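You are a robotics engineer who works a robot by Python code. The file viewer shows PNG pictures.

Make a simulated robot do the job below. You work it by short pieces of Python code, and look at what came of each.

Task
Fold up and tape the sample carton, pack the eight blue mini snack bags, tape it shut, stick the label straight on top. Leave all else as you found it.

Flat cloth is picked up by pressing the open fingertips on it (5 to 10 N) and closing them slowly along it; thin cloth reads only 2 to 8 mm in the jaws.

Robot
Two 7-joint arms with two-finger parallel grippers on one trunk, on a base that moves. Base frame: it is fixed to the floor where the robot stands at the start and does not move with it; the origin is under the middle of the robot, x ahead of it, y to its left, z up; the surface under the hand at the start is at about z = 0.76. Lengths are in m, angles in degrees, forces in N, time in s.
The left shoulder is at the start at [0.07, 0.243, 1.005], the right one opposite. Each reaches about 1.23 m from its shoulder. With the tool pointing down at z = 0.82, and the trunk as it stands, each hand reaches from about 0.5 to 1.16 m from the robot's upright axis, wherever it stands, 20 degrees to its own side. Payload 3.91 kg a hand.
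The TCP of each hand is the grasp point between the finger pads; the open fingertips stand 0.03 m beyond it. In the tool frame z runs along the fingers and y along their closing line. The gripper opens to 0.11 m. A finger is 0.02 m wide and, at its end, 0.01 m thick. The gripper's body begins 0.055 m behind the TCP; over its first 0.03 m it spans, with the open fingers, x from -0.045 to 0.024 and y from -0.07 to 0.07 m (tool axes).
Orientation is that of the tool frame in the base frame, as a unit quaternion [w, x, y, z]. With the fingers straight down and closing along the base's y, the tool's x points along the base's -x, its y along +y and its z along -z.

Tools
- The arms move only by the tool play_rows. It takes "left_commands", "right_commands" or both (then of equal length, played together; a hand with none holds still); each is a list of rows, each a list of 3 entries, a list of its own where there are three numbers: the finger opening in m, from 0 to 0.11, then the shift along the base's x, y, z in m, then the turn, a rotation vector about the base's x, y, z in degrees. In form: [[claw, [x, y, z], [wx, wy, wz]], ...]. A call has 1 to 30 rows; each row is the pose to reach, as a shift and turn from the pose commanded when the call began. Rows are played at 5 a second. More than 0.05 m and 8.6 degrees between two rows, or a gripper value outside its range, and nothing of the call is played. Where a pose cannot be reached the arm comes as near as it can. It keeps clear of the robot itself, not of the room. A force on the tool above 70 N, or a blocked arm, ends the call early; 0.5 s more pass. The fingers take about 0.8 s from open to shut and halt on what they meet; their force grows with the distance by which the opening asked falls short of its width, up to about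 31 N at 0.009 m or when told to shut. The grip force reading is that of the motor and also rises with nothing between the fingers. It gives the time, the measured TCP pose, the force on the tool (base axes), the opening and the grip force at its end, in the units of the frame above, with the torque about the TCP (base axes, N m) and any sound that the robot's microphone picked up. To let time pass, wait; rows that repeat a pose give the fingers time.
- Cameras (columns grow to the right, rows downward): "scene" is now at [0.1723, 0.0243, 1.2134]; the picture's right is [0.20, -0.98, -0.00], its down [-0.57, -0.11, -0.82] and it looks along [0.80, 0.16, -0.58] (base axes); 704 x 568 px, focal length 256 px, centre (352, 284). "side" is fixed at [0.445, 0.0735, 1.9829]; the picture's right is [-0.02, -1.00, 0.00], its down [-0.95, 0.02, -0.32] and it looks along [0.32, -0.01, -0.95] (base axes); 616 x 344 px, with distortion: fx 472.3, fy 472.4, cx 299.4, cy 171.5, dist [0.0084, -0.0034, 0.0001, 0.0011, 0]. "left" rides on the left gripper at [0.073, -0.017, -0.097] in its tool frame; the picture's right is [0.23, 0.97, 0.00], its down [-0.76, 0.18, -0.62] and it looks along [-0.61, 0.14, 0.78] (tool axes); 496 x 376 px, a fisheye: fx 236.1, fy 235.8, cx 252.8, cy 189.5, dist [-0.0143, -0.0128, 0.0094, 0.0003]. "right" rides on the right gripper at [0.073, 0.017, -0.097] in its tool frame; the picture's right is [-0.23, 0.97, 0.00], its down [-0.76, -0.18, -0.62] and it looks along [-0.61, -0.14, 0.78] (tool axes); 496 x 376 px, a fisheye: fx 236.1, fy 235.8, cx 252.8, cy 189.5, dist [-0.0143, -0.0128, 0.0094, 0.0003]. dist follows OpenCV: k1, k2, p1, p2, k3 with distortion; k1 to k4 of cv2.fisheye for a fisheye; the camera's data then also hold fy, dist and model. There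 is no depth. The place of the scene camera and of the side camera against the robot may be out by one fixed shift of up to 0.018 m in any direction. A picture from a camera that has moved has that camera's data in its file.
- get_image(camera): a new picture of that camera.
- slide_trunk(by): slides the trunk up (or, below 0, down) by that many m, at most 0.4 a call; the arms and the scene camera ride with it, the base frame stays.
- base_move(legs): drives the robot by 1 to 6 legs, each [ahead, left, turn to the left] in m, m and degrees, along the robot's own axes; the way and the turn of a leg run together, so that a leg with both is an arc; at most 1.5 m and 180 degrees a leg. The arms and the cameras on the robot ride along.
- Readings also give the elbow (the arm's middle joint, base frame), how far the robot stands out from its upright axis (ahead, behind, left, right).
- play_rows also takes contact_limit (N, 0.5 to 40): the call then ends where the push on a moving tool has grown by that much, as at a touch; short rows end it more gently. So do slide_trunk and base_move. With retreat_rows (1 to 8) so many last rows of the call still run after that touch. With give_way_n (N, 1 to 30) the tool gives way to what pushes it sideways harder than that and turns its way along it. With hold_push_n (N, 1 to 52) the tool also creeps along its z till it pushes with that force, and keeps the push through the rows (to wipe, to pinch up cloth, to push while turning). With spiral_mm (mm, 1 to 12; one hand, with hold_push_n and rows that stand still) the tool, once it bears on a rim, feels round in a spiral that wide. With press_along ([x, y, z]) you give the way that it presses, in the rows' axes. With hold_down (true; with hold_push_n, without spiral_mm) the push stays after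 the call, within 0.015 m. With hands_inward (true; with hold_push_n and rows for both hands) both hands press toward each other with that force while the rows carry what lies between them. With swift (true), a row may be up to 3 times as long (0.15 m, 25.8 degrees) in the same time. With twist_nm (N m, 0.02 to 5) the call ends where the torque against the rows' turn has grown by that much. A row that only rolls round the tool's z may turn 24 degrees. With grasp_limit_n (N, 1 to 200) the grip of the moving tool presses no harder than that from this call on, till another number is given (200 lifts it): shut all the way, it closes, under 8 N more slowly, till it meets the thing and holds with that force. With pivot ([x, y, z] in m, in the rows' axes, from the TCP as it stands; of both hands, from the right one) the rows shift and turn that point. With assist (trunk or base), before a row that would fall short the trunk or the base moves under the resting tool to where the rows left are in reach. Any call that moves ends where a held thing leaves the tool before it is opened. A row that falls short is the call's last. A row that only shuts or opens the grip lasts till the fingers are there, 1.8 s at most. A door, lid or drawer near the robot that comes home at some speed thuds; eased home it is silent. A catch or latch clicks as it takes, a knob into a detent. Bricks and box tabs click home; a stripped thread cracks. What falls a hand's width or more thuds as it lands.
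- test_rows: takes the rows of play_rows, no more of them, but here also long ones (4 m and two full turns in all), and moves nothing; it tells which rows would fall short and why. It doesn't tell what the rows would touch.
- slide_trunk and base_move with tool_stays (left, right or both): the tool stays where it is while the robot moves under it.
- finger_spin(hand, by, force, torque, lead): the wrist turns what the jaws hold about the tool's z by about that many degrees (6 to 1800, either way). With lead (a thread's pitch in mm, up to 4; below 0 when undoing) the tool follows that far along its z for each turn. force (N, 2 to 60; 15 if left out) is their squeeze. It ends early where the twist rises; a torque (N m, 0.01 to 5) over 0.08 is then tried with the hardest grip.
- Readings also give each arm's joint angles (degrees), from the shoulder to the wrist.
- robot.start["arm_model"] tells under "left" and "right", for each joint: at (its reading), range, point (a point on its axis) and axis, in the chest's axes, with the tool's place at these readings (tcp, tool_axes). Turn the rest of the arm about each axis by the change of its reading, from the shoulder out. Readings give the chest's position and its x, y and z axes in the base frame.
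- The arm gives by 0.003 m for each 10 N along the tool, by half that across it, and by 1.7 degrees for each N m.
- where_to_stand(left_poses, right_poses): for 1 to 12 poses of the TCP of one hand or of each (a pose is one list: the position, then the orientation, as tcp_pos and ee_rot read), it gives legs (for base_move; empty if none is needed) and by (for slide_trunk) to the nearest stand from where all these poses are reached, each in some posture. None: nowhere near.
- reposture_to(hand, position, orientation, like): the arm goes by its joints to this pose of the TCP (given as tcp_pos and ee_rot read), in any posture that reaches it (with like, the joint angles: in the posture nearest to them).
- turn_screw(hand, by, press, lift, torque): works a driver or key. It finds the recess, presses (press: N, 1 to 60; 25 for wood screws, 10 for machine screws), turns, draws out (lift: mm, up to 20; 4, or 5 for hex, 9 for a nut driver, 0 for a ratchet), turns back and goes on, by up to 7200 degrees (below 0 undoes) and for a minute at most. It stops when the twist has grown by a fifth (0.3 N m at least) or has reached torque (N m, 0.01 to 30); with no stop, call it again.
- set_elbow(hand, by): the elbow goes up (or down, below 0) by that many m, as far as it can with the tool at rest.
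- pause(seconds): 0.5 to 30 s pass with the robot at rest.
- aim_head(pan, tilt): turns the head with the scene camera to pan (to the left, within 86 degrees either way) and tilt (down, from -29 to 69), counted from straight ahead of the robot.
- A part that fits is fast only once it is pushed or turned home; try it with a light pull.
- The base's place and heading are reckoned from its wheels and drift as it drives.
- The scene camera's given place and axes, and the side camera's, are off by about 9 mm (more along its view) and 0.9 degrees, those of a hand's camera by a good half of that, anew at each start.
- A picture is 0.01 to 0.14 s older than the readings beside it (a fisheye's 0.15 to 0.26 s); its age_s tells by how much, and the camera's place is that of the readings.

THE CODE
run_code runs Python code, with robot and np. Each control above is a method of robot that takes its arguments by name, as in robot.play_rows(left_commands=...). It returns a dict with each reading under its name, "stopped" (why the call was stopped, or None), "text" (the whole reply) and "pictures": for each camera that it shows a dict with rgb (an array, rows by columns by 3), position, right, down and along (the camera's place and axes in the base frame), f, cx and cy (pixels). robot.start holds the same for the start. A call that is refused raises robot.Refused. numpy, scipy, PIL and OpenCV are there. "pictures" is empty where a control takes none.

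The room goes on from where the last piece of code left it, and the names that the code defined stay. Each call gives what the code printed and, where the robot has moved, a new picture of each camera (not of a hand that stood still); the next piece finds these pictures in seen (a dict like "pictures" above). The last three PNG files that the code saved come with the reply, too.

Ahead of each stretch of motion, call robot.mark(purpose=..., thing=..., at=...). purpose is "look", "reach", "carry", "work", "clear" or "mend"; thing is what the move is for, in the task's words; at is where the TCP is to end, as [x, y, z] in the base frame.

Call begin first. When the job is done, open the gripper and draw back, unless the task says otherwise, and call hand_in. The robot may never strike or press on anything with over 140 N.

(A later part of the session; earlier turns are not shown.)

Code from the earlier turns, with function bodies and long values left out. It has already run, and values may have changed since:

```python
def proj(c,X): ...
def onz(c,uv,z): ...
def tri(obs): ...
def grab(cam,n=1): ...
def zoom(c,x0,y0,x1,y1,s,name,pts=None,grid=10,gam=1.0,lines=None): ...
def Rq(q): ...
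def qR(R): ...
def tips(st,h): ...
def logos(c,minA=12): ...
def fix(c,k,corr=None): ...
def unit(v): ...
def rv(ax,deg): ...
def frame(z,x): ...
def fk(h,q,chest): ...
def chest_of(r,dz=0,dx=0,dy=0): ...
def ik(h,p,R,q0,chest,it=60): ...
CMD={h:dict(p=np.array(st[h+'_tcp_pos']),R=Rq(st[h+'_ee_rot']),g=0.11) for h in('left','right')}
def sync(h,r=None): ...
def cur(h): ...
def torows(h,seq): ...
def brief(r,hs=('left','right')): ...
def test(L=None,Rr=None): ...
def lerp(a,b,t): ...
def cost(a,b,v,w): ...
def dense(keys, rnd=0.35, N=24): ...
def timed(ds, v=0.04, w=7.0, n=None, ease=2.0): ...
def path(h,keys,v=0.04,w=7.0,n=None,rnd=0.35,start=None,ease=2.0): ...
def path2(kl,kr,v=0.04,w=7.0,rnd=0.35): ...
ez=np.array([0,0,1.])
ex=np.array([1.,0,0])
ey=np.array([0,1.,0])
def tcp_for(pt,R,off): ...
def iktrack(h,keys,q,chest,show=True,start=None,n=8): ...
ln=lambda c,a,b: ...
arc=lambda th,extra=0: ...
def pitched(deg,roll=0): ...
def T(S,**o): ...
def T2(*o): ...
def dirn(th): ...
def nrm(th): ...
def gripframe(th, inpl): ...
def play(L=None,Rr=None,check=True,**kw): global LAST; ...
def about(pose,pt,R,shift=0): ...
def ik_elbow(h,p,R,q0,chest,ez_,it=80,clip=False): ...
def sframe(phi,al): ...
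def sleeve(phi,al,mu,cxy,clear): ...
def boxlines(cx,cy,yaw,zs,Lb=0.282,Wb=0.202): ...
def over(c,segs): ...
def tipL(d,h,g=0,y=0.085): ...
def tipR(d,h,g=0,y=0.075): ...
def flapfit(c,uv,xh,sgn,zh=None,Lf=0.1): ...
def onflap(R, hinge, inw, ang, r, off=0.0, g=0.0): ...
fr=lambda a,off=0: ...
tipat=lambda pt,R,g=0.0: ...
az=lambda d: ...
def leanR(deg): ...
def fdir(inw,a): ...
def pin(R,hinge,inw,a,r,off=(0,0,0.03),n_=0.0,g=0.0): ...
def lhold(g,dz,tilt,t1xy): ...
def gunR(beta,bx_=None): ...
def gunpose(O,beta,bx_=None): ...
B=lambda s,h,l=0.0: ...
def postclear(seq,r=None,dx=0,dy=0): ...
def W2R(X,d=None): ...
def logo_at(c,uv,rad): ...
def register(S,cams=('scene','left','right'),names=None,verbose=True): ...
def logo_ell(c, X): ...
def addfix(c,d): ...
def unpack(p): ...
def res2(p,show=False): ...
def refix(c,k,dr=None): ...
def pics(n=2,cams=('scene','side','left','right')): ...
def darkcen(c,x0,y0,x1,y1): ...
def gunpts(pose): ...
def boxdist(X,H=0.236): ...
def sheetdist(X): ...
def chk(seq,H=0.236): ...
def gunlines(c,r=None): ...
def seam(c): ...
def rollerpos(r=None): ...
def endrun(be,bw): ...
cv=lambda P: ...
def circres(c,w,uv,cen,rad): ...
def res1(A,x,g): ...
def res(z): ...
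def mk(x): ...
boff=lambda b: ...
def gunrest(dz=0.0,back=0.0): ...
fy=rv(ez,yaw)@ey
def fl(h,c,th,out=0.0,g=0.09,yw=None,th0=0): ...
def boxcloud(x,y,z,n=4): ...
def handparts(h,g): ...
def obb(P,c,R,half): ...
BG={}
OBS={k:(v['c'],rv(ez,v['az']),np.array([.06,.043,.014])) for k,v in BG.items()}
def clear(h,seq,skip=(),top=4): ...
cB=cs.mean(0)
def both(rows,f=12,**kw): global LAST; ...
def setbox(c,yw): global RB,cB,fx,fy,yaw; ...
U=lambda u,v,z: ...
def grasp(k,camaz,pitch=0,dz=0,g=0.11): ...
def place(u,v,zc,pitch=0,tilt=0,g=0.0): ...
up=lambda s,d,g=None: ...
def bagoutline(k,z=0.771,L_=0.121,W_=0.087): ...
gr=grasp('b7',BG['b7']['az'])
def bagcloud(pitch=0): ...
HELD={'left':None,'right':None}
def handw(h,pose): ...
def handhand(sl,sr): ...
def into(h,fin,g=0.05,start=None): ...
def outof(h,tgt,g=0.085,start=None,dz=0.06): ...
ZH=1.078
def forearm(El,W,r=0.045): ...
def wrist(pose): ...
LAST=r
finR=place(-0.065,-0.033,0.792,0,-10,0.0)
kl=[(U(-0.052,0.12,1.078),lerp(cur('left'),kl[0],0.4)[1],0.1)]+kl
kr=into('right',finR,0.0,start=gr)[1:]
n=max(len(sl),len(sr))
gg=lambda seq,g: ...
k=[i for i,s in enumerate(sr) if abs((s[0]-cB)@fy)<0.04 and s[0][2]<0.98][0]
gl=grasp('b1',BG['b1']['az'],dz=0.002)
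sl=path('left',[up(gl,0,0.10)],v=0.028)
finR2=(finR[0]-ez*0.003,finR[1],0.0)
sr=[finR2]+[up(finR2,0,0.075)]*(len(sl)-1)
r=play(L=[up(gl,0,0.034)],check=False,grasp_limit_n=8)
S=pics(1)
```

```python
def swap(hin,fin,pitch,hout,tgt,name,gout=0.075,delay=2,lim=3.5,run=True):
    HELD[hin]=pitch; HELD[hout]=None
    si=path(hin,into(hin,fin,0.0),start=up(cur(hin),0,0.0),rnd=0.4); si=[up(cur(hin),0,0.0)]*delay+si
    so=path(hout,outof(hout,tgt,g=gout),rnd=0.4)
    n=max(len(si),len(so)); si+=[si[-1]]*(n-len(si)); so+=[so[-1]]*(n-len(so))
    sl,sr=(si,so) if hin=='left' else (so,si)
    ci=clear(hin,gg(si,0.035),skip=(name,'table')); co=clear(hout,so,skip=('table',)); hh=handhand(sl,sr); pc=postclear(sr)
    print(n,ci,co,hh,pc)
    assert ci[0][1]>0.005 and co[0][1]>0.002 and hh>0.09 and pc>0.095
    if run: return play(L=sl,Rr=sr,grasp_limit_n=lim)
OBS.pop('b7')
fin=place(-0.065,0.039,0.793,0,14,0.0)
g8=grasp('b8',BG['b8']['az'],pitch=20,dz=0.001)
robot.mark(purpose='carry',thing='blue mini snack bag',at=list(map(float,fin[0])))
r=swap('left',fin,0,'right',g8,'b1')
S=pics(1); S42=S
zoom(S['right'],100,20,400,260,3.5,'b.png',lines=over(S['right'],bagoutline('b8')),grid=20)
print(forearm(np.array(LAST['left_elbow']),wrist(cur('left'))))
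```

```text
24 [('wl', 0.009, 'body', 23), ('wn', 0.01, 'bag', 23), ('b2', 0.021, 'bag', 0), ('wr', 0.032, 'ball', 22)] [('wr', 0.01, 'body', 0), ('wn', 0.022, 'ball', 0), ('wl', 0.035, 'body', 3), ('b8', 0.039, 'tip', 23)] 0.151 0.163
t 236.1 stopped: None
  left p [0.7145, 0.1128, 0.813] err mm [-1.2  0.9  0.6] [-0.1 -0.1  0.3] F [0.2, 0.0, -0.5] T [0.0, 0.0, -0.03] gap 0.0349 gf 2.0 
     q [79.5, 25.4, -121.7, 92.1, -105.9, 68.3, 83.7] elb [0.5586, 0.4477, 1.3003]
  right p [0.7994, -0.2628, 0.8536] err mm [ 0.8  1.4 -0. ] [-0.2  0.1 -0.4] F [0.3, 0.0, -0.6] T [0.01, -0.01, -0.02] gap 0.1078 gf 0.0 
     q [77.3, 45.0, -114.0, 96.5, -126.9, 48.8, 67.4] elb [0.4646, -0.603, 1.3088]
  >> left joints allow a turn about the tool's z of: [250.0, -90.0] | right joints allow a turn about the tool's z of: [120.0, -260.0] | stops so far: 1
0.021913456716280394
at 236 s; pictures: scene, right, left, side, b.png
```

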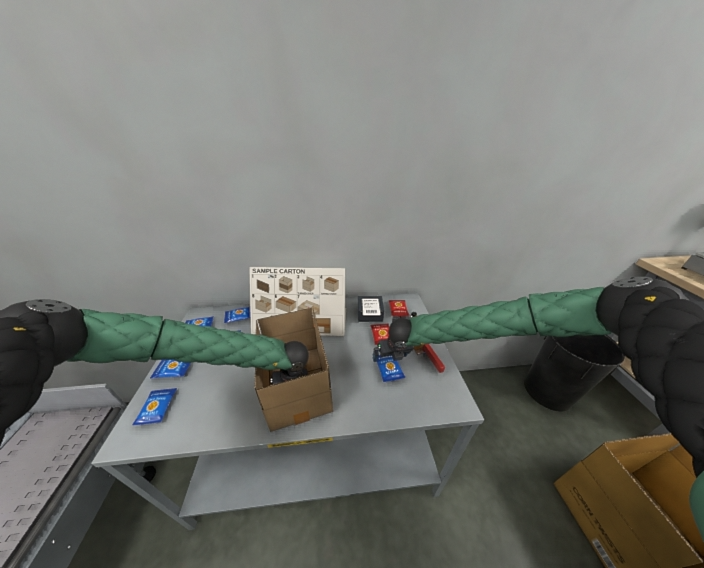

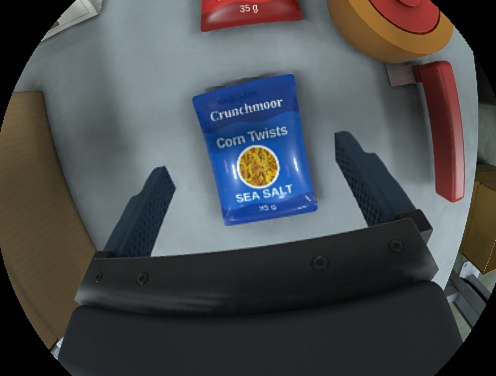

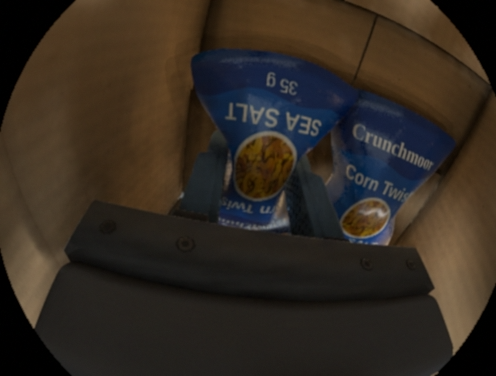

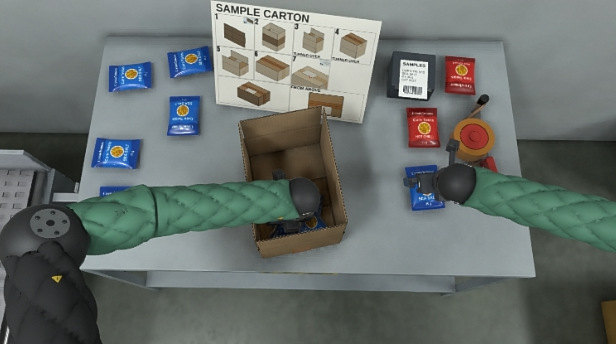

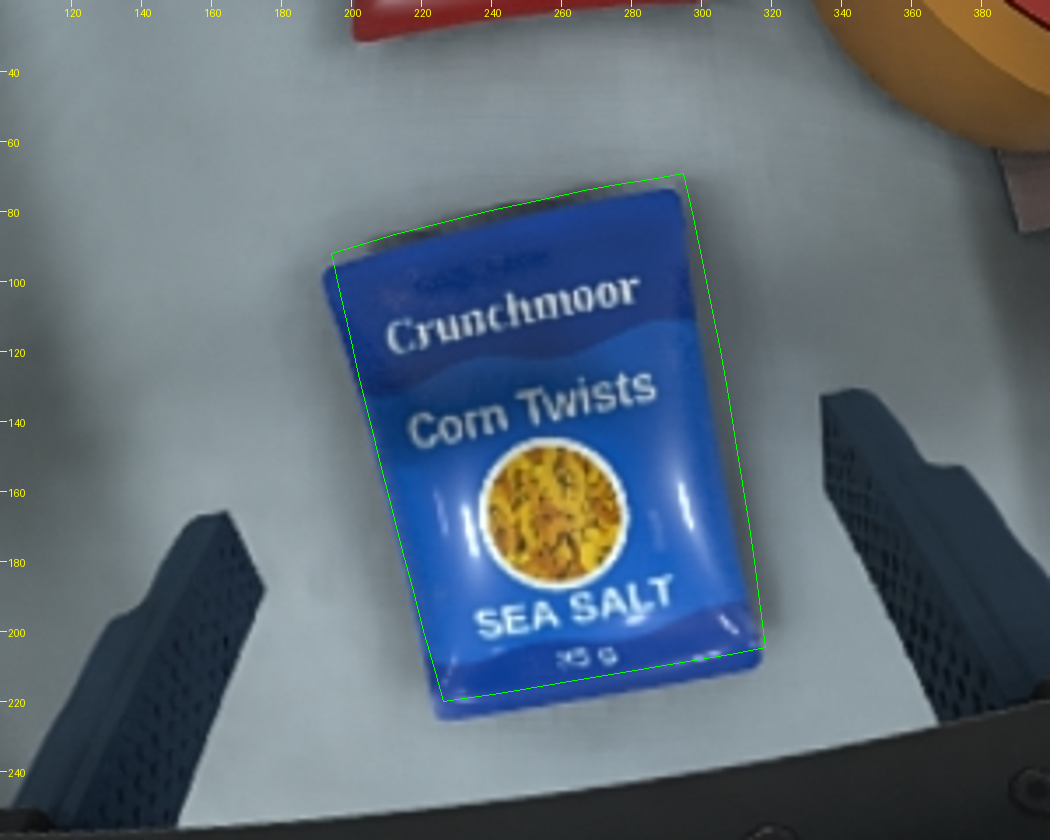

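```python
def dropgrab(hd,hg,tgt,gopen=0.07,gclose=0.038,lim=12):
    s=path(hg,[up(tgt,0,0.104)],v=0.028); c=cur(hd)
    d=[up(c,-0.002,0.0)]+[up(c,-0.002,gopen)]*(len(s)-1)
    r=play(**({'L':s,'Rr':d} if hg=='left' else {'L':d,'Rr':s}),grasp_limit_n=lim)
    if r.get('bad'): return r
    return play(**{'L' if hg=='left' else 'Rr':[up(tgt,0,gclose)]},check=False,grasp_limit_n=lim)
BG['b8']['c'][:2]+=[-0.004,0.0015]
g8=grasp('b8',BG['b8']['az'],pitch=20,dz=0.001)
robot.mark(purpose='reach',thing='blue mini snack bag',at=list(map(float,g8[0])))
r=dropgrab('left','right',g8)
```

```text
t 238.3 stopped: None
  left p [0.7136, 0.1141, 0.8103] err mm [-2.1  2.2 -0.1] [-0.1 -0.   0.4] F [0.0, 0.4, 0.8] T [0.01, 0.01, -0.01] gap 0.0698 gf 0.1 
     q [79.2, 25.4, -121.8, 92.0, -106.0, 68.2, 83.7] elb [0.5631, 0.4455, 1.2991]
  right p [0.7936, -0.2633, 0.7937] err mm [-1.  -0.6  0.1] [ 0.   0.4 -0.4] F [0.0, 0.0, -0.9] T [-0.02, -0.03, -0.02] gap 0.1036 gf 0.1 
     q [72.8, 42.8, -114.3, 91.9, -129.9, 45.6, 69.0] elb [0.4687, -0.5842, 1.2718]
  >> left joints allow a turn about the tool's z of: [250.0, -90.0] | right joints allow a turn about the tool's z of: [160.0, -260.0] | stops so far: 1
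t 242.4 stopped: None
  right p [0.7936, -0.2618, 0.7946] err mm [-1.   0.9  1. ] [-0.3  0.1 -0.5] F [1.1, -0.8, 1.6] T [0.0, -0.01, 0.01] gap 0.0393 gf 2.3 
     q [72.7, 42.8, -114.0, 92.1, -130.4, 46.2, 69.2] elb [0.4676, -0.587, 1.2734]
  >> right joints allow a turn about the tool's z of: [160.0, -260.0] | stops so far: 1
at 242 s; pictures: scene, right, left, side
```

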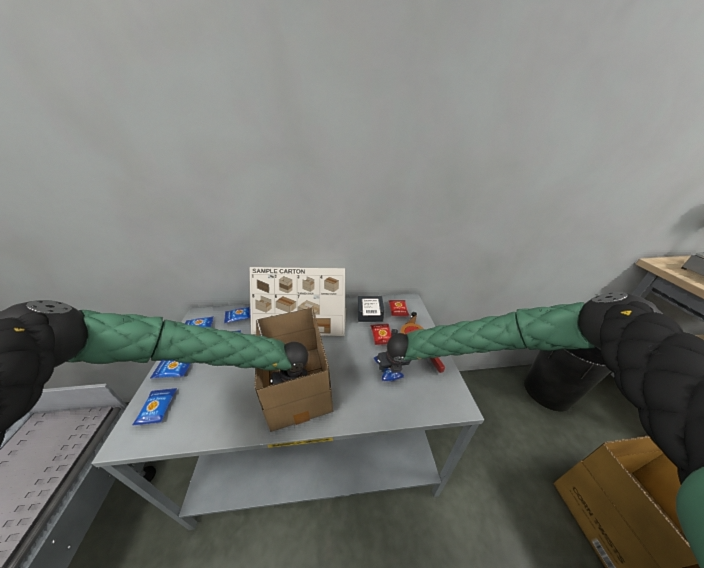

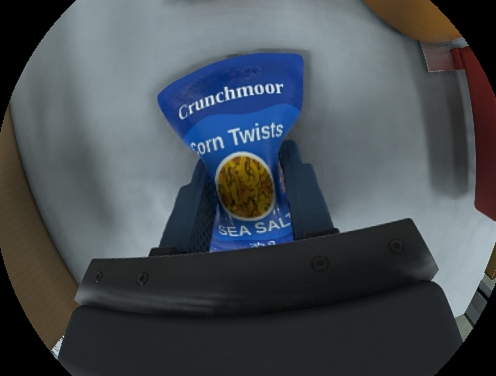

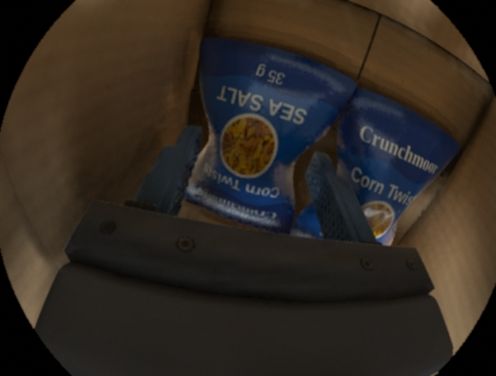

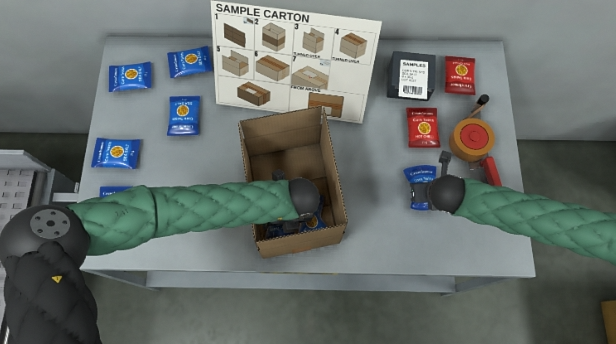

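```python
OBS.pop('b1')
fin=place(0.064,-0.039,0.795,20,-14,0.0)
g2=grasp('b2',BG['b2']['az'],pitch=20,dz=0.002)
robot.mark(purpose='carry',thing='blue mini snack bag',at=list(map(float,fin[0])))
q,e,pts=ik_elbow('right',*fin[:2],LAST['right_joint angles'],chest_of(LAST),1.25); print(pts[3],forearm(pts[3],pts[5]),q.round(0))
assert forearm(pts[3],pts[5])>0.008
r=swap('right',fin,20,'left',g2,'b8',gout=0.07,lim=4)
S=pics(1); S43=S
zoom(S['left'],100,20,400,260,3.5,'b.png',lines=over(S['left'],bagoutline('b2')),grid=20)
print(forearm(np.array(LAST['right_elbow']),wrist(cur('right'))))
```

```text
[ 0.5945 -0.2917  1.25  ] 0.01250208147981647 [  75.    8. -116.   73. -125.   64.   72.]
23 [('wr', 0.007, 'body', 22), ('wf', 0.012, 'bag', 22), ('wl', 0.034, 'body', 18), ('r1', 0.046, 'bag', 2)] [('wl', 0.011, 'body', 0), ('wn', 0.022, 'ball', 0), ('wr', 0.031, 'ball', 0), ('b2', 0.04, 'tip', 22)] 0.161 0.16
t 249.3 stopped: None
  left p [0.7562, 0.5615, 0.8563] err mm [-1.8  2.7  1.7] [-0.2  0.1  0.2] F [0.3, 0.4, 0.3] T [0.0, -0.02, -0.03] gap 0.1099 gf 0.1 
     q [83.0, 64.8, -122.8, 91.9, -113.3, 34.5, 42.9] elb [0.3296, 0.7188, 1.3629]
  right p [0.8442, 0.0635, 0.8156] err mm [-1.4  1.4  0.1] [-0.3  0.  -0.3] F [-0.2, 0.5, -1.2] T [-0.03, 0.05, 0.0] gap 0.032 gf 2.3 
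     q [74.8, 9.3, -115.6, 74.3, -125.9, 64.8, 73.3] elb [0.5876, -0.2999, 1.2557]
  >> left joints allow a turn about the tool's z of: [220.0, -130.0] | right joints allow a turn about the tool's z of: [130.0, -250.0] | stops so far: 1
0.012606821207564851
at 249 s; pictures: scene, right, left, side, b.png
```

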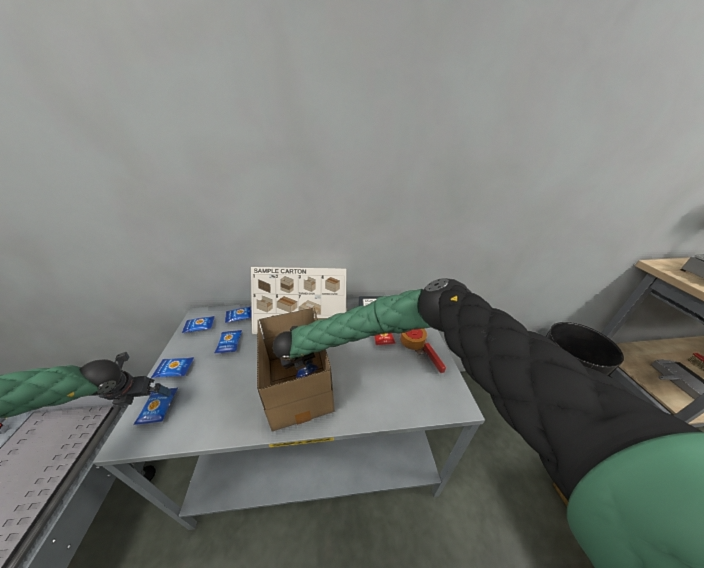

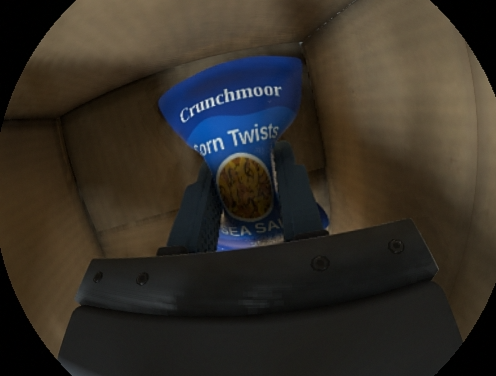

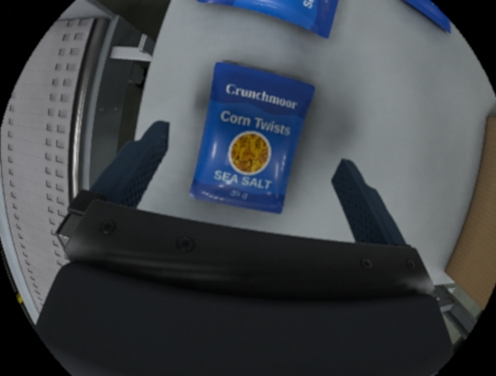

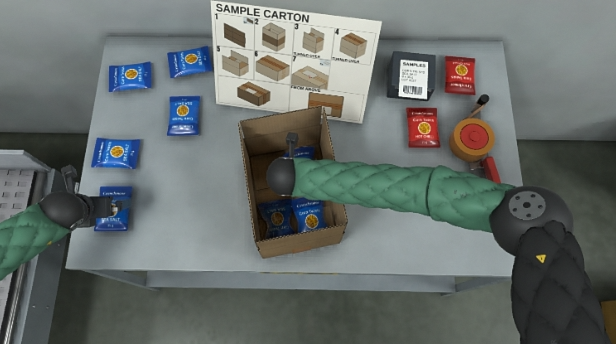

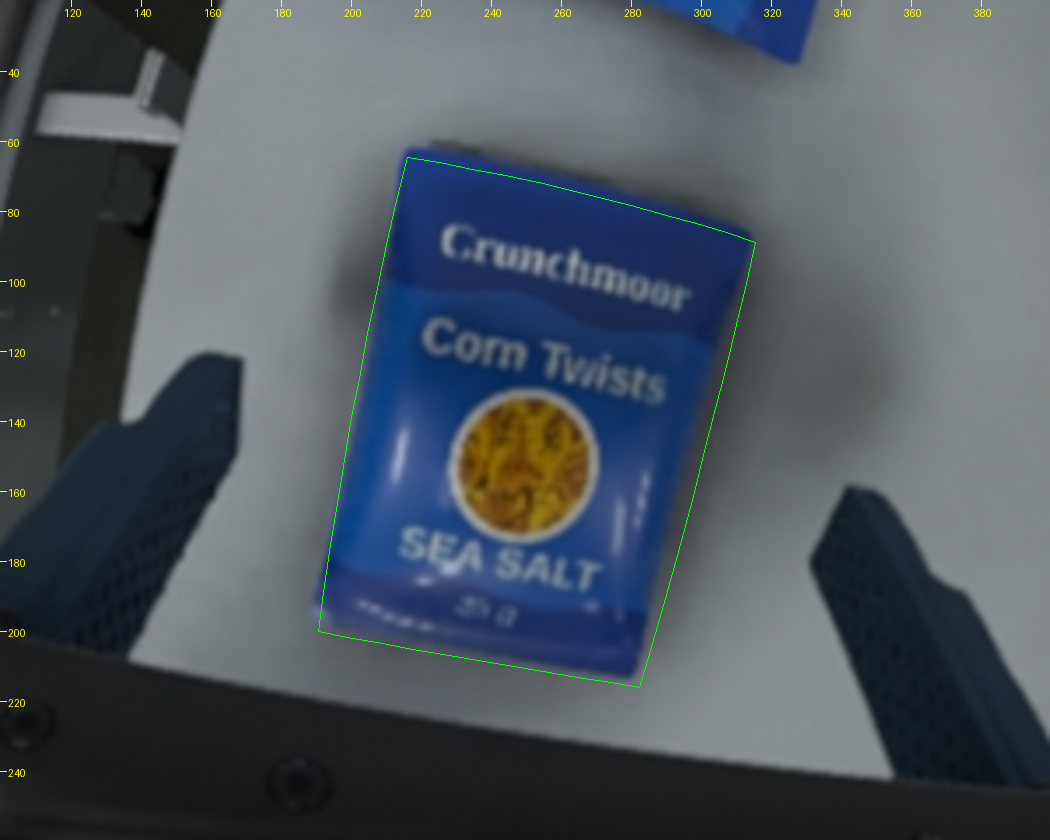

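```python
CMD['left']['p']=np.array(LAST['left_tcp_pos'])
BG['b2']['c'][:2]+=[0.002,0.001]
g2=grasp('b2',BG['b2']['az'],pitch=20,dz=0.002)
robot.mark(purpose='reach',thing='blue mini snack bag',at=list(map(float,g2[0])))
r=dropgrab('right','left',g2)
assert not r.get('bad') and r['left_gripper_force']>1.2
OBS.pop('b8')
park=(np.array([0.66,-0.22,1.0]),rv(ey,-15)@frame(-ez,ex),0.03)
fin=place(0.064,0.039,0.795,20,14,0.0)
robot.mark(purpose='carry',thing='blue mini snack bag',at=list(map(float,fin[0])))
_outof=outof
def outof(h,tgt,g=0.085,start=None,dz=0.06):
    ks=_outof(h,tgt,g,start,dz)
    if tgt[0][2]>0.95: ks=ks[:2]+[(np.array([*ks[2][0][:2],ZH]),ks[2][1],g),up(tgt,dz)]
    return ks
r=swap('left',fin,20,'right',park,'b2',gout=0.07,lim=4,delay=1)
print(forearm(np.array(LAST['left_elbow']),wrist(cur('left'))))
```

```text
t 251.3 stopped: None
  left p [0.7594, 0.5588, 0.7942] err mm [-0.6 -1.  -0.4] [-0.2 -0.1  0.2] F [0.6, 0.0, 0.2] T [0.0, 0.01, -0.02] gap 0.1037 gf 0.1 
     q [78.5, 60.7, -123.9, 86.6, -115.4, 29.3, 45.8] elb [0.3541, 0.6996, 1.3316]
  right p [0.8461, 0.0627, 0.8132] err mm [ 0.5  0.6 -0.3] [-0.3  0.  -0.3] F [-0.7, -0.3, 0.1] T [0.04, -0.01, -0.02] gap 0.0697 gf 0.0 
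     q [74.8, 9.3, -115.6, 74.2, -125.7, 64.8, 73.1] elb [0.5884, -0.2979, 1.2533]
  >> left joints allow a turn about the tool's z of: [220.0, -140.0] | right joints allow a turn about the tool's z of: [130.0, -250.0] | stops so far: 1
t 255.0 stopped: None
  left p [0.7593, 0.5595, 0.7945] err mm [-0.7 -0.3 -0.1] [-0.4 -0.   0.1] F [0.2, -0.6, 1.3] T [0.01, 0.0, -0.01] gap 0.0385 gf 3.7 
     q [78.4, 60.7, -123.7, 86.3, -114.0, 29.2, 44.5] elb [0.3541, 0.6996, 1.3316]
  >> left joints allow a turn about the tool's z of: [220.0, -140.0] | stops so far: 1
24 [('wl', 0.007, 'body', 23), ('wf', 0.012, 'bag', 23), ('wr', 0.034, 'body', 19), ('b3', 0.045, 'bag', 0)] [('wr', 0.009, 'body', 0), ('wf', 0.017, 'cam', 0), ('wl', 0.032, 'body', 3), ('wn', 0.073, 'ball', 0)] 0.186 0.153
t 261.0 stopped: None
  left p [0.836, 0.1278, 0.8148] err mm [ 0.2 -1.4 -0.7] [-0.1 -0.3  0.1] F [-0.8, -0.3, 0.1] T [0.0, -0.02, -0.01] gap 0.029 gf 2.9 
     q [78.0, 23.8, -119.9, 83.7, -125.5, 64.5, 85.4] elb [0.5639, 0.4317, 1.2883]
  right p [0.6591, -0.2192, 1.0583] err mm [-0.9  0.8 -1.7] [-0.2  0.2 -0.4] F [0.2, 0.4, 0.1] T [0.03, 0.0, -0.01] gap 0.0309 gf 0.1 
     q [90.3, 53.8, -110.7, 124.5, -117.6, 69.3, 77.8] elb [0.4198, -0.6584, 1.4045]
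  >> left joints allow a turn about the tool's z of: [260.0, -120.0] | right joints allow a turn about the tool's z of: [100.0, -260.0] | stops so far: 1
0.01555408278217204
at 261 s; pictures: scene, right, left, side
```

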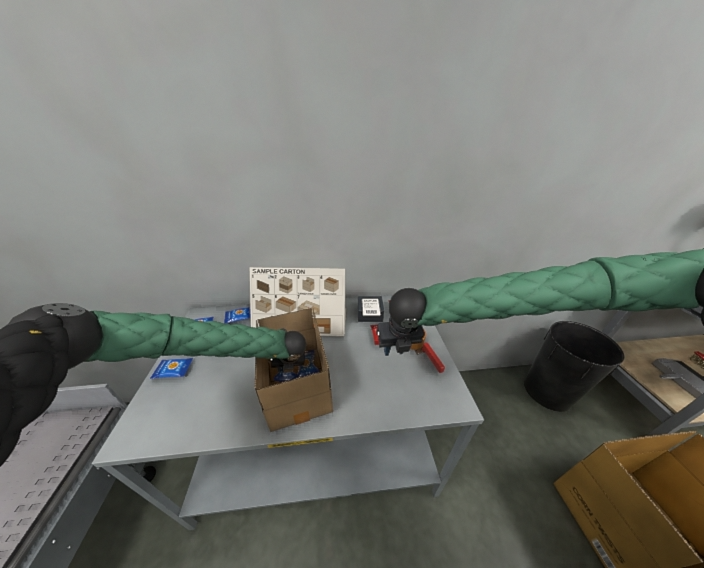

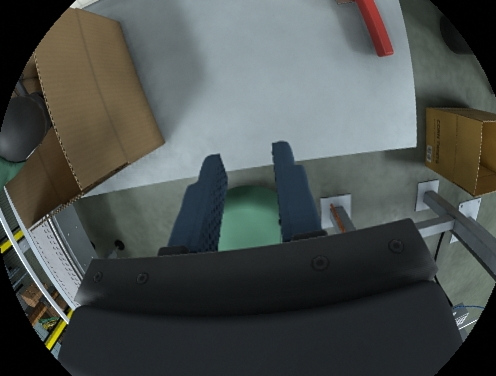

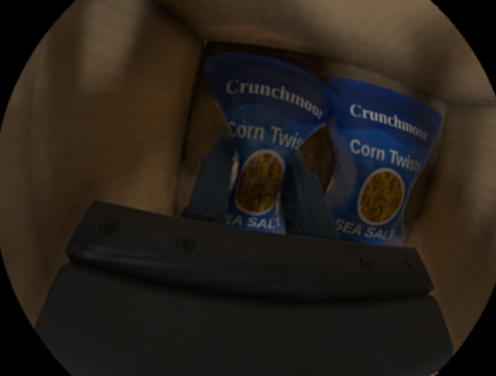

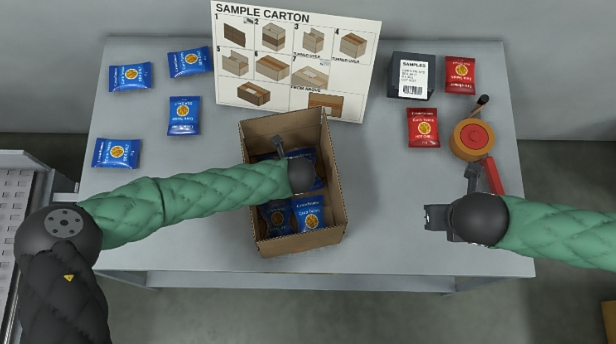

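```python
S44=pics(2,('left',))
OBS.pop('b2')
def release_go(tgt,gopen=0.07,dz=0.06):
    HELD['left']=None; c=cur('left')
    r=play(L=[up(c,-0.002,gopen)],check=False,grasp_limit_n=200)
    so=path('left',outof('left',tgt,g=gopen,dz=dz),rnd=0.4); co=clear('left',so,skip=('table',)); print(len(so),co); assert co[0][1]>0.002
    return play(L=so)
g3=grasp('b3',BG['b3']['az'],pitch=0,dz=0.002)
print(robot.test_rows(left_commands=torows('left',[up(cur('left'),0.27),up(g3,0.25),g3]))['text'])
robot.mark(purpose='reach',thing='blue mini snack bag',at=list(map(float,g3[0])))
r=release_go(g3)
S=pics(2); S45=S
zoom(S['left'],100,20,400,260,3.5,'a.png',lines=over(S['left'],bagoutline('b3')),grid=20)
zoom(S['side'],235,100,355,265,6,'b.png',grid=10,gam=0.7)
zoom(S44['left'],180,30,480,270,3.5,'c.png',grid=20,gam=0.6)
```

```text
every row is in reach
t 263.0 stopped: None
  left p [0.8343, 0.1275, 0.8135] err mm [-1.5 -1.7 -0. ] [-0.1 -0.2  0.1] F [0.2, 0.6, 0.1] T [-0.02, 0.01, -0.02] gap 0.0696 gf 0.0 
     q [77.9, 23.7, -119.9, 83.5, -125.4, 64.6, 85.4] elb [0.5662, 0.4281, 1.2896]
  >> left joints allow a turn about the tool's z of: [260.0, -120.0] | stops so far: 1
22 [('wl', 0.009, 'body', 0), ('wf', 0.017, 'cam', 0), ('wr', 0.031, 'body', 3), ('b3', 0.04, 'tip', 21)]
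t 268.2 stopped: None
  left p [0.9212, 0.5672, 0.8523] err mm [ 0.9 -0.2 -1.2] [0.2 0.1 0.3] F [-0.4, -0.9, 0.0] T [0.01, 0.0, -0.02] gap 0.1097 gf 0.0 
     q [72.8, 44.1, -103.4, 52.3, -84.5, 62.0, 94.7] elb [0.4646, 0.5943, 1.28]
  >> left joints allow a turn about the tool's z of: [260.0, -80.0] | stops so far: 1
at 268 s; pictures: scene, left, side, a.png, b.png, c.png
```

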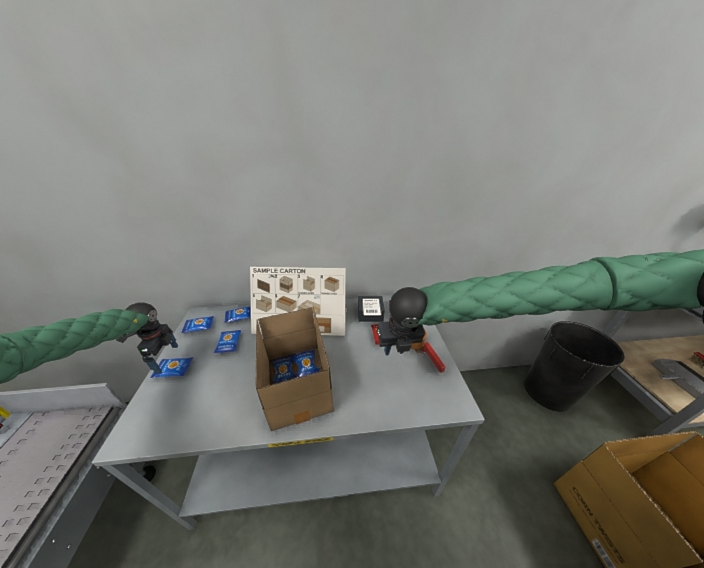

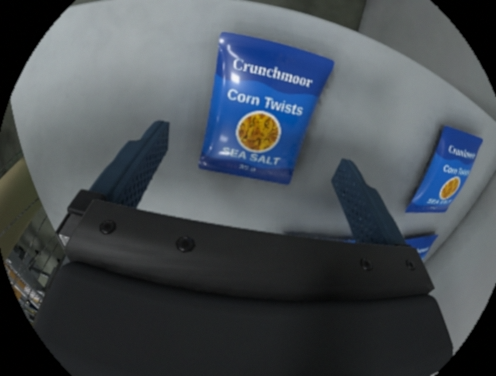

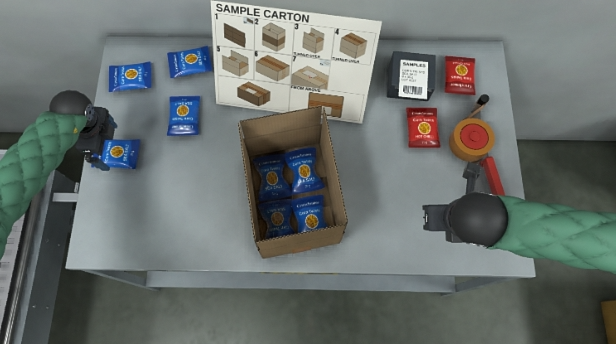

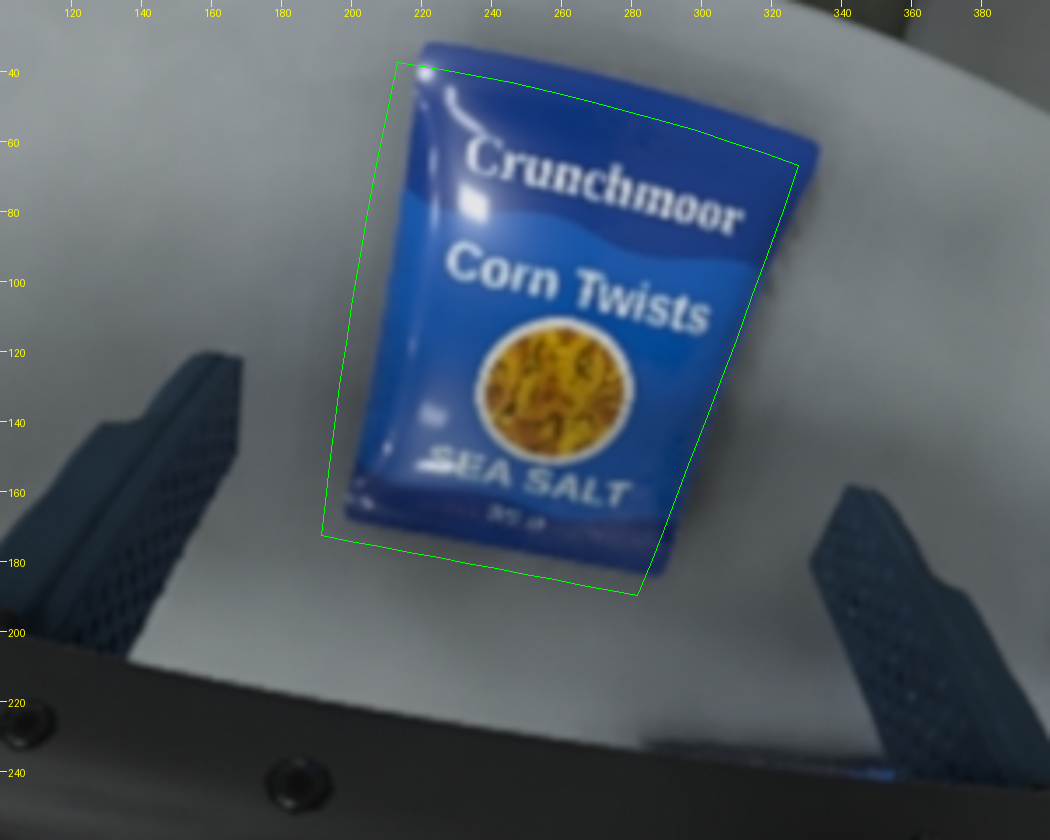

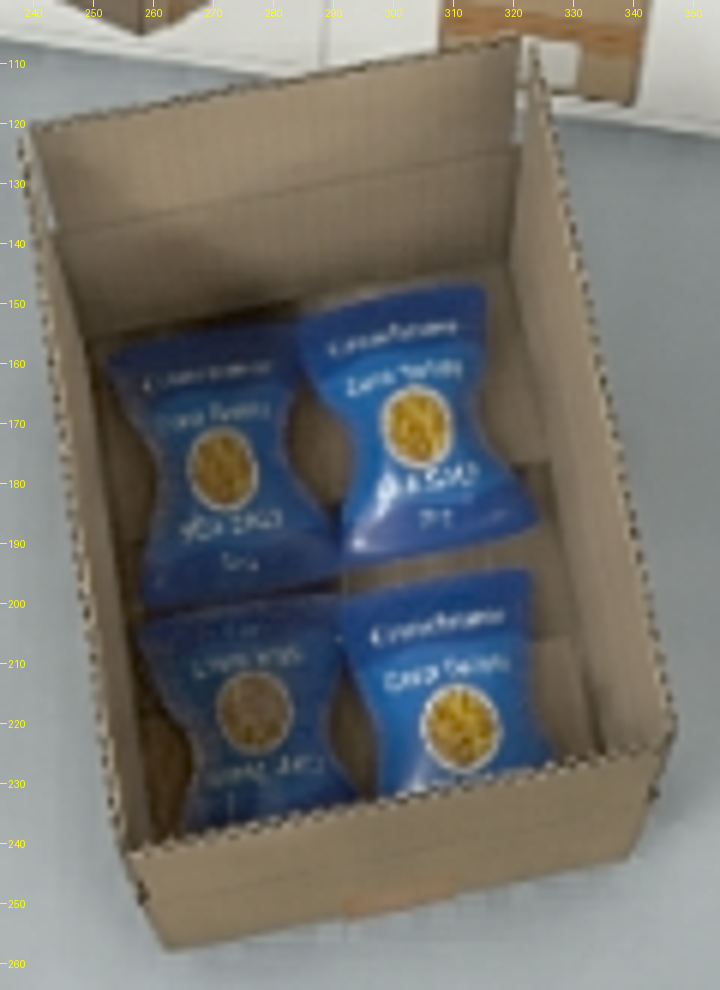

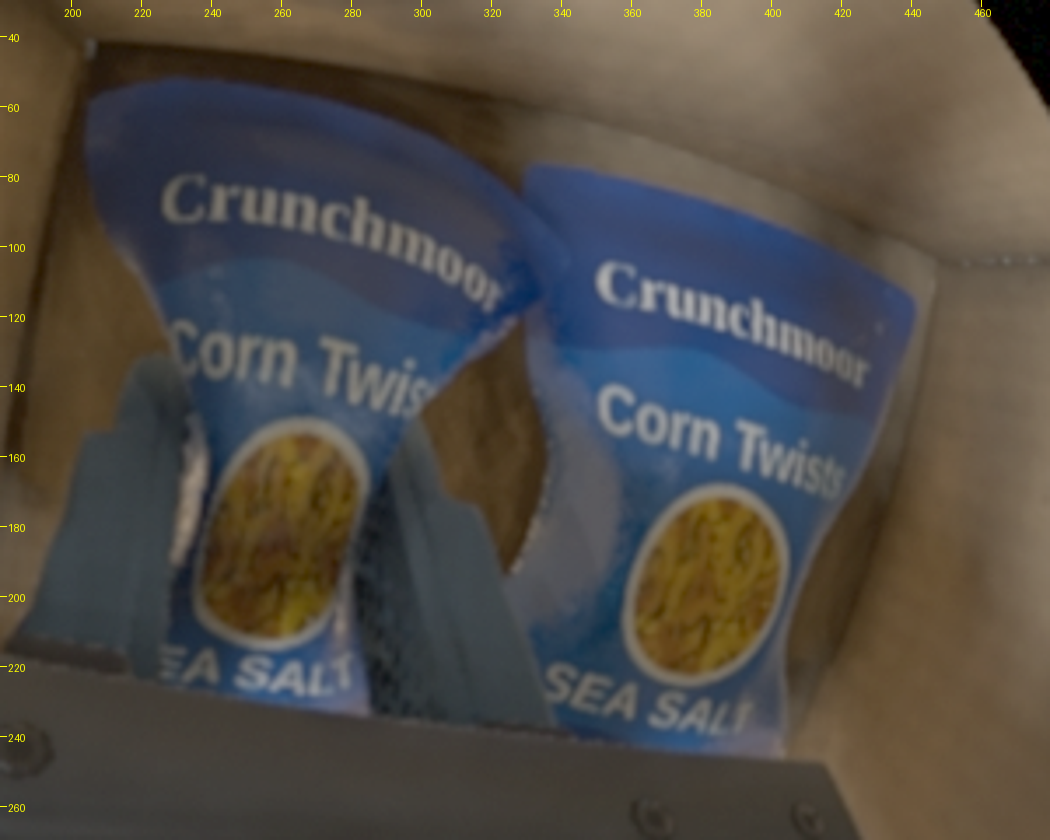

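```python
X=T2((S44['left'],(381.3,196.3)),(S['side'],(304,170.3))); print((X-cB)@RB)
def fitbag(k,c,zpx,x0=100,y0=20,s=3.5):
    uv=np.array(zpx,float)/s+[x0-.5,y0-.5]; P_=onz(c,uv,0.771); c_=P_.mean(0)
    e1=(P_[1]-P_[0]+P_[2]-P_[3])/2; e2=(P_[3]-P_[0]+P_[2]-P_[1])/2
    L_,W_=(e1,e2) if np.linalg.norm(e1)>np.linalg.norm(e2) else (e2,e1); a_=(az(L_)-BG[k]['az']+90)%180-90+BG[k]['az']
    print(k,c_-BG[k]['c'],a_-BG[k]['az'],np.linalg.norm(L_),np.linalg.norm(W_)); BG[k]['c']=c_; BG[k]['az']=a_; OBS[k]=(c_,rv(ez,a_),OBS[k][2])
fitbag('b3',S['left'],[(424,40),(822,146),(664,575),(343,516)])
def grab(tgt,gclose=0.04):
    r=play(L=path('left',[up(tgt,0,0.104)],v=0.028),quiet=True); assert not r.get('bad')
    return play(L=[up(tgt,0,gclose)],check=False,grasp_limit_n=200)
g3=grasp('b3',BG['b3']['az'],pitch=0,dz=0.002)
r=grab(g3)
```

```text
[0.8515 0.0553 0.7967] [1.2, 0.3]
[ 0.0612 -0.0414  0.7967]
b3 [0.0049 0.0066 0.    ] 0.49548099730094464 0.11896671957717436 0.08657181773943136
t 272.2 stopped: None
  left p [0.9258, 0.5746, 0.7938] err mm [0.6 0.6 0.3] [0. 0. 0.] F [-0.3, -0.6, 0.9] T [-0.03, 0.0, -0.02] gap 0.04 gf 2.2 
     q [68.0, 39.3, -101.7, 42.2, -82.3, 59.7, 89.3] elb [0.482, 0.5596, 1.24]
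  >> left joints allow a turn about the tool's z of: [260.0, -80.0] | stops so far: 1
at 272 s; pictures: scene, left, side
```

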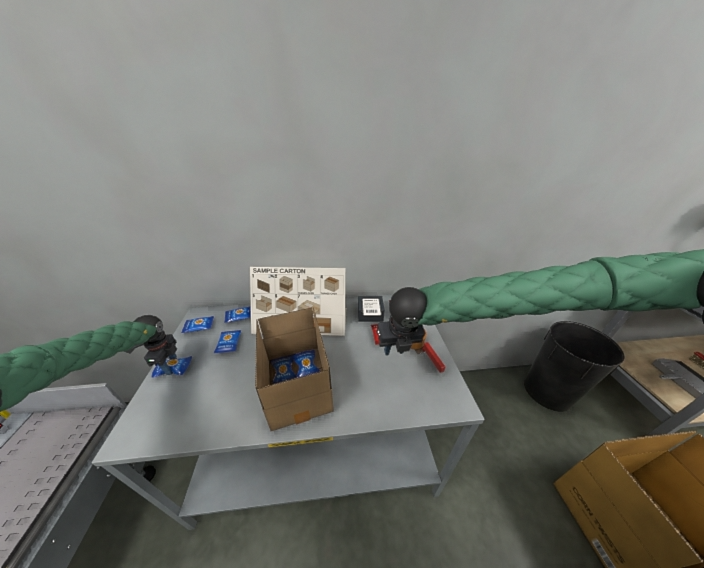

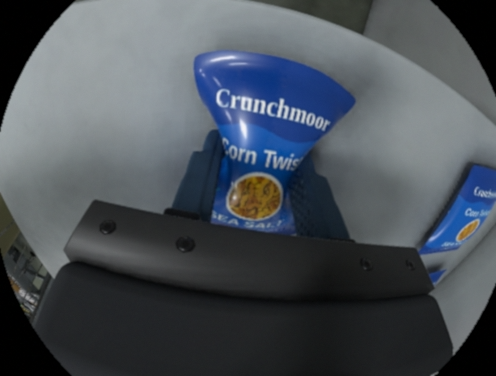

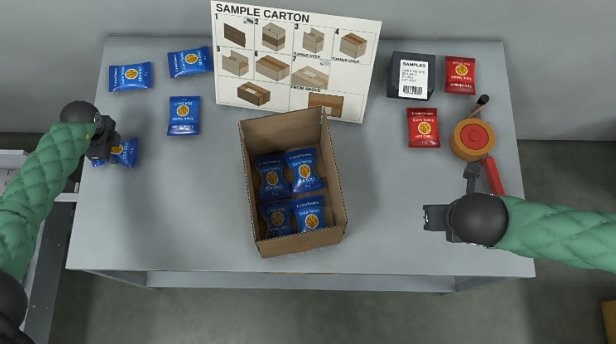

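```python
def carry(fin,pitch,name,lim=4):
    HELD['left']=pitch
    si=path('left',into('left',fin,0.0),start=up(cur('left'),0,0.0),rnd=0.4); ci=clear('left',gg(si,0.035),skip=(name,'table')); hh=handhand(si,[cur('right')])
    print(len(si),ci,hh); assert ci[0][1]>0.005 and hh>0.09
    robot.mark(purpose='carry',thing='blue mini snack bag',at=list(map(float,fin[0])))
    r=play(L=si,grasp_limit_n=lim); print('forearm',forearm(np.array(LAST['left_elbow']),wrist(cur('left')))); return r
fin=place(-0.064,0.039,0.824,0,14,0.0)
q,e,pts=ik_elbow('left',*fin[:2],[79,25,-121,92,-106,68,83],chest_of(LAST),1.25); print(pts[3],forearm(pts[3],pts[5]),q.round(0))
r=carry(fin,0,'b3')
```

```text
[0.5398 0.4759 1.25  ] 0.033534177017006145 [  72.   29. -108.   93. -111.   79.   80.]
24 [('wl', 0.009, 'body', 23), ('wn', 0.011, 'bag', 23), ('wr', 0.034, 'body', 20), ('wf', 0.069, 'bag', 13)] 0.165
t 278.0 stopped: None
  left p [0.7148, 0.1107, 0.8436] err mm [-1.9 -1.4  0.2] [0.  0.1 0.3] F [-0.5, 0.2, -0.6] T [-0.01, 0.0, 0.0] gap 0.0284 gf 3.5 
     q [77.8, 28.1, -115.5, 94.4, -107.7, 74.0, 82.4] elb [0.5538, 0.4711, 1.2892]
  >> left joints allow a turn about the tool's z of: [250.0, -90.0] | stops so far: 1
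forearm 0.03461049652125875
at 278 s; pictures: scene, left, side
```

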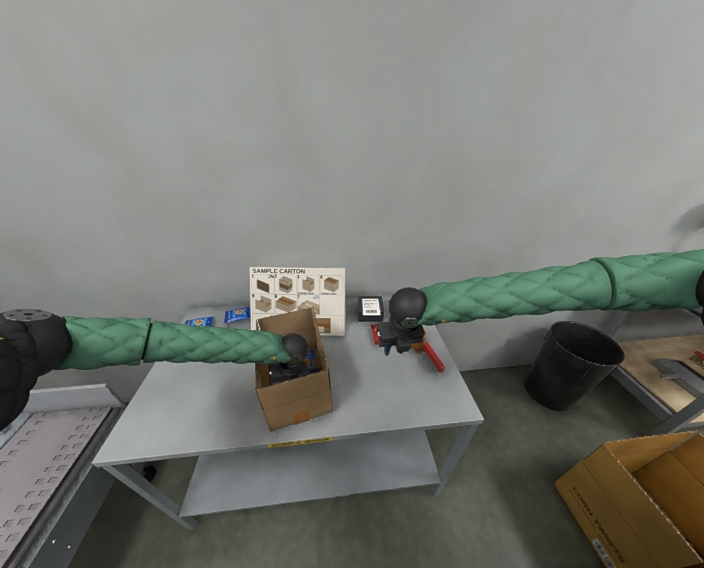

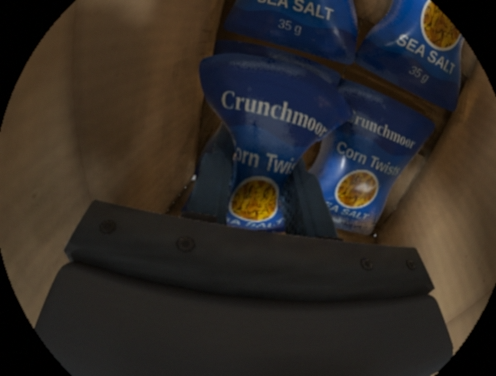

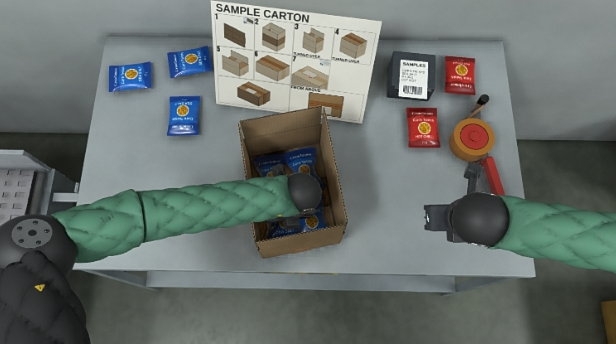

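```python
OBS.pop('b3')
g4=grasp('b4',BG['b4']['az'],pitch=20,dz=0.002)
t=robot.test_rows(left_commands=torows('left',[up(cur('left'),0.25),up(g4,0.22),g4]))['text']; print(t); assert 'every row' in t
robot.mark(purpose='reach',thing='blue mini snack bag',at=list(map(float,g4[0])))
r=release_go(g4)
S=pics(2); S46=S
zoom(S['left'],100,20,400,260,3.5,'a.png',lines=over(S['left'],bagoutline('b4')),grid=20)
zoom(S['side'],235,100,355,265,6,'b.png',grid=10,gam=0.7)
```

```text
every row is in reach
t 278.8 stopped: None
  left p [0.716, 0.112, 0.8417] err mm [-0.7 -0.1  0.3] [0.  0.1 0.3] F [0.2, -0.3, 0.0] T [0.0, 0.01, 0.01] gap 0.0698 gf 0.1 
     q [77.6, 27.9, -115.5, 94.1, -107.7, 74.0, 82.3] elb [0.5488, 0.4656, 1.2898]
  >> left joints allow a turn about the tool's z of: [250.0, -90.0] | stops so far: 1
20 [('wl', 0.011, 'body', 0), ('wf', 0.016, 'tip', 11), ('wn', 0.03, 'body', 0), ('wr', 0.032, 'body', 2)]
t 284.0 stopped: None
  left p [1.021, 0.3908, 0.8538] err mm [-2.1 -0.9 -0.8] [0.1 0.1 0.2] F [0.7, -0.7, -1.1] T [0.0, -0.01, -0.02] gap 0.1078 gf 0.2 
     q [73.1, 34.4, -103.6, 54.4, -98.3, 44.3, 26.9] elb [0.5176, 0.5193, 1.2672]
  >> left joints allow a turn about the tool's z of: [190.0, -150.0] | stops so far: 1
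at 284 s; pictures: scene, left, side, a.png, b.png
```

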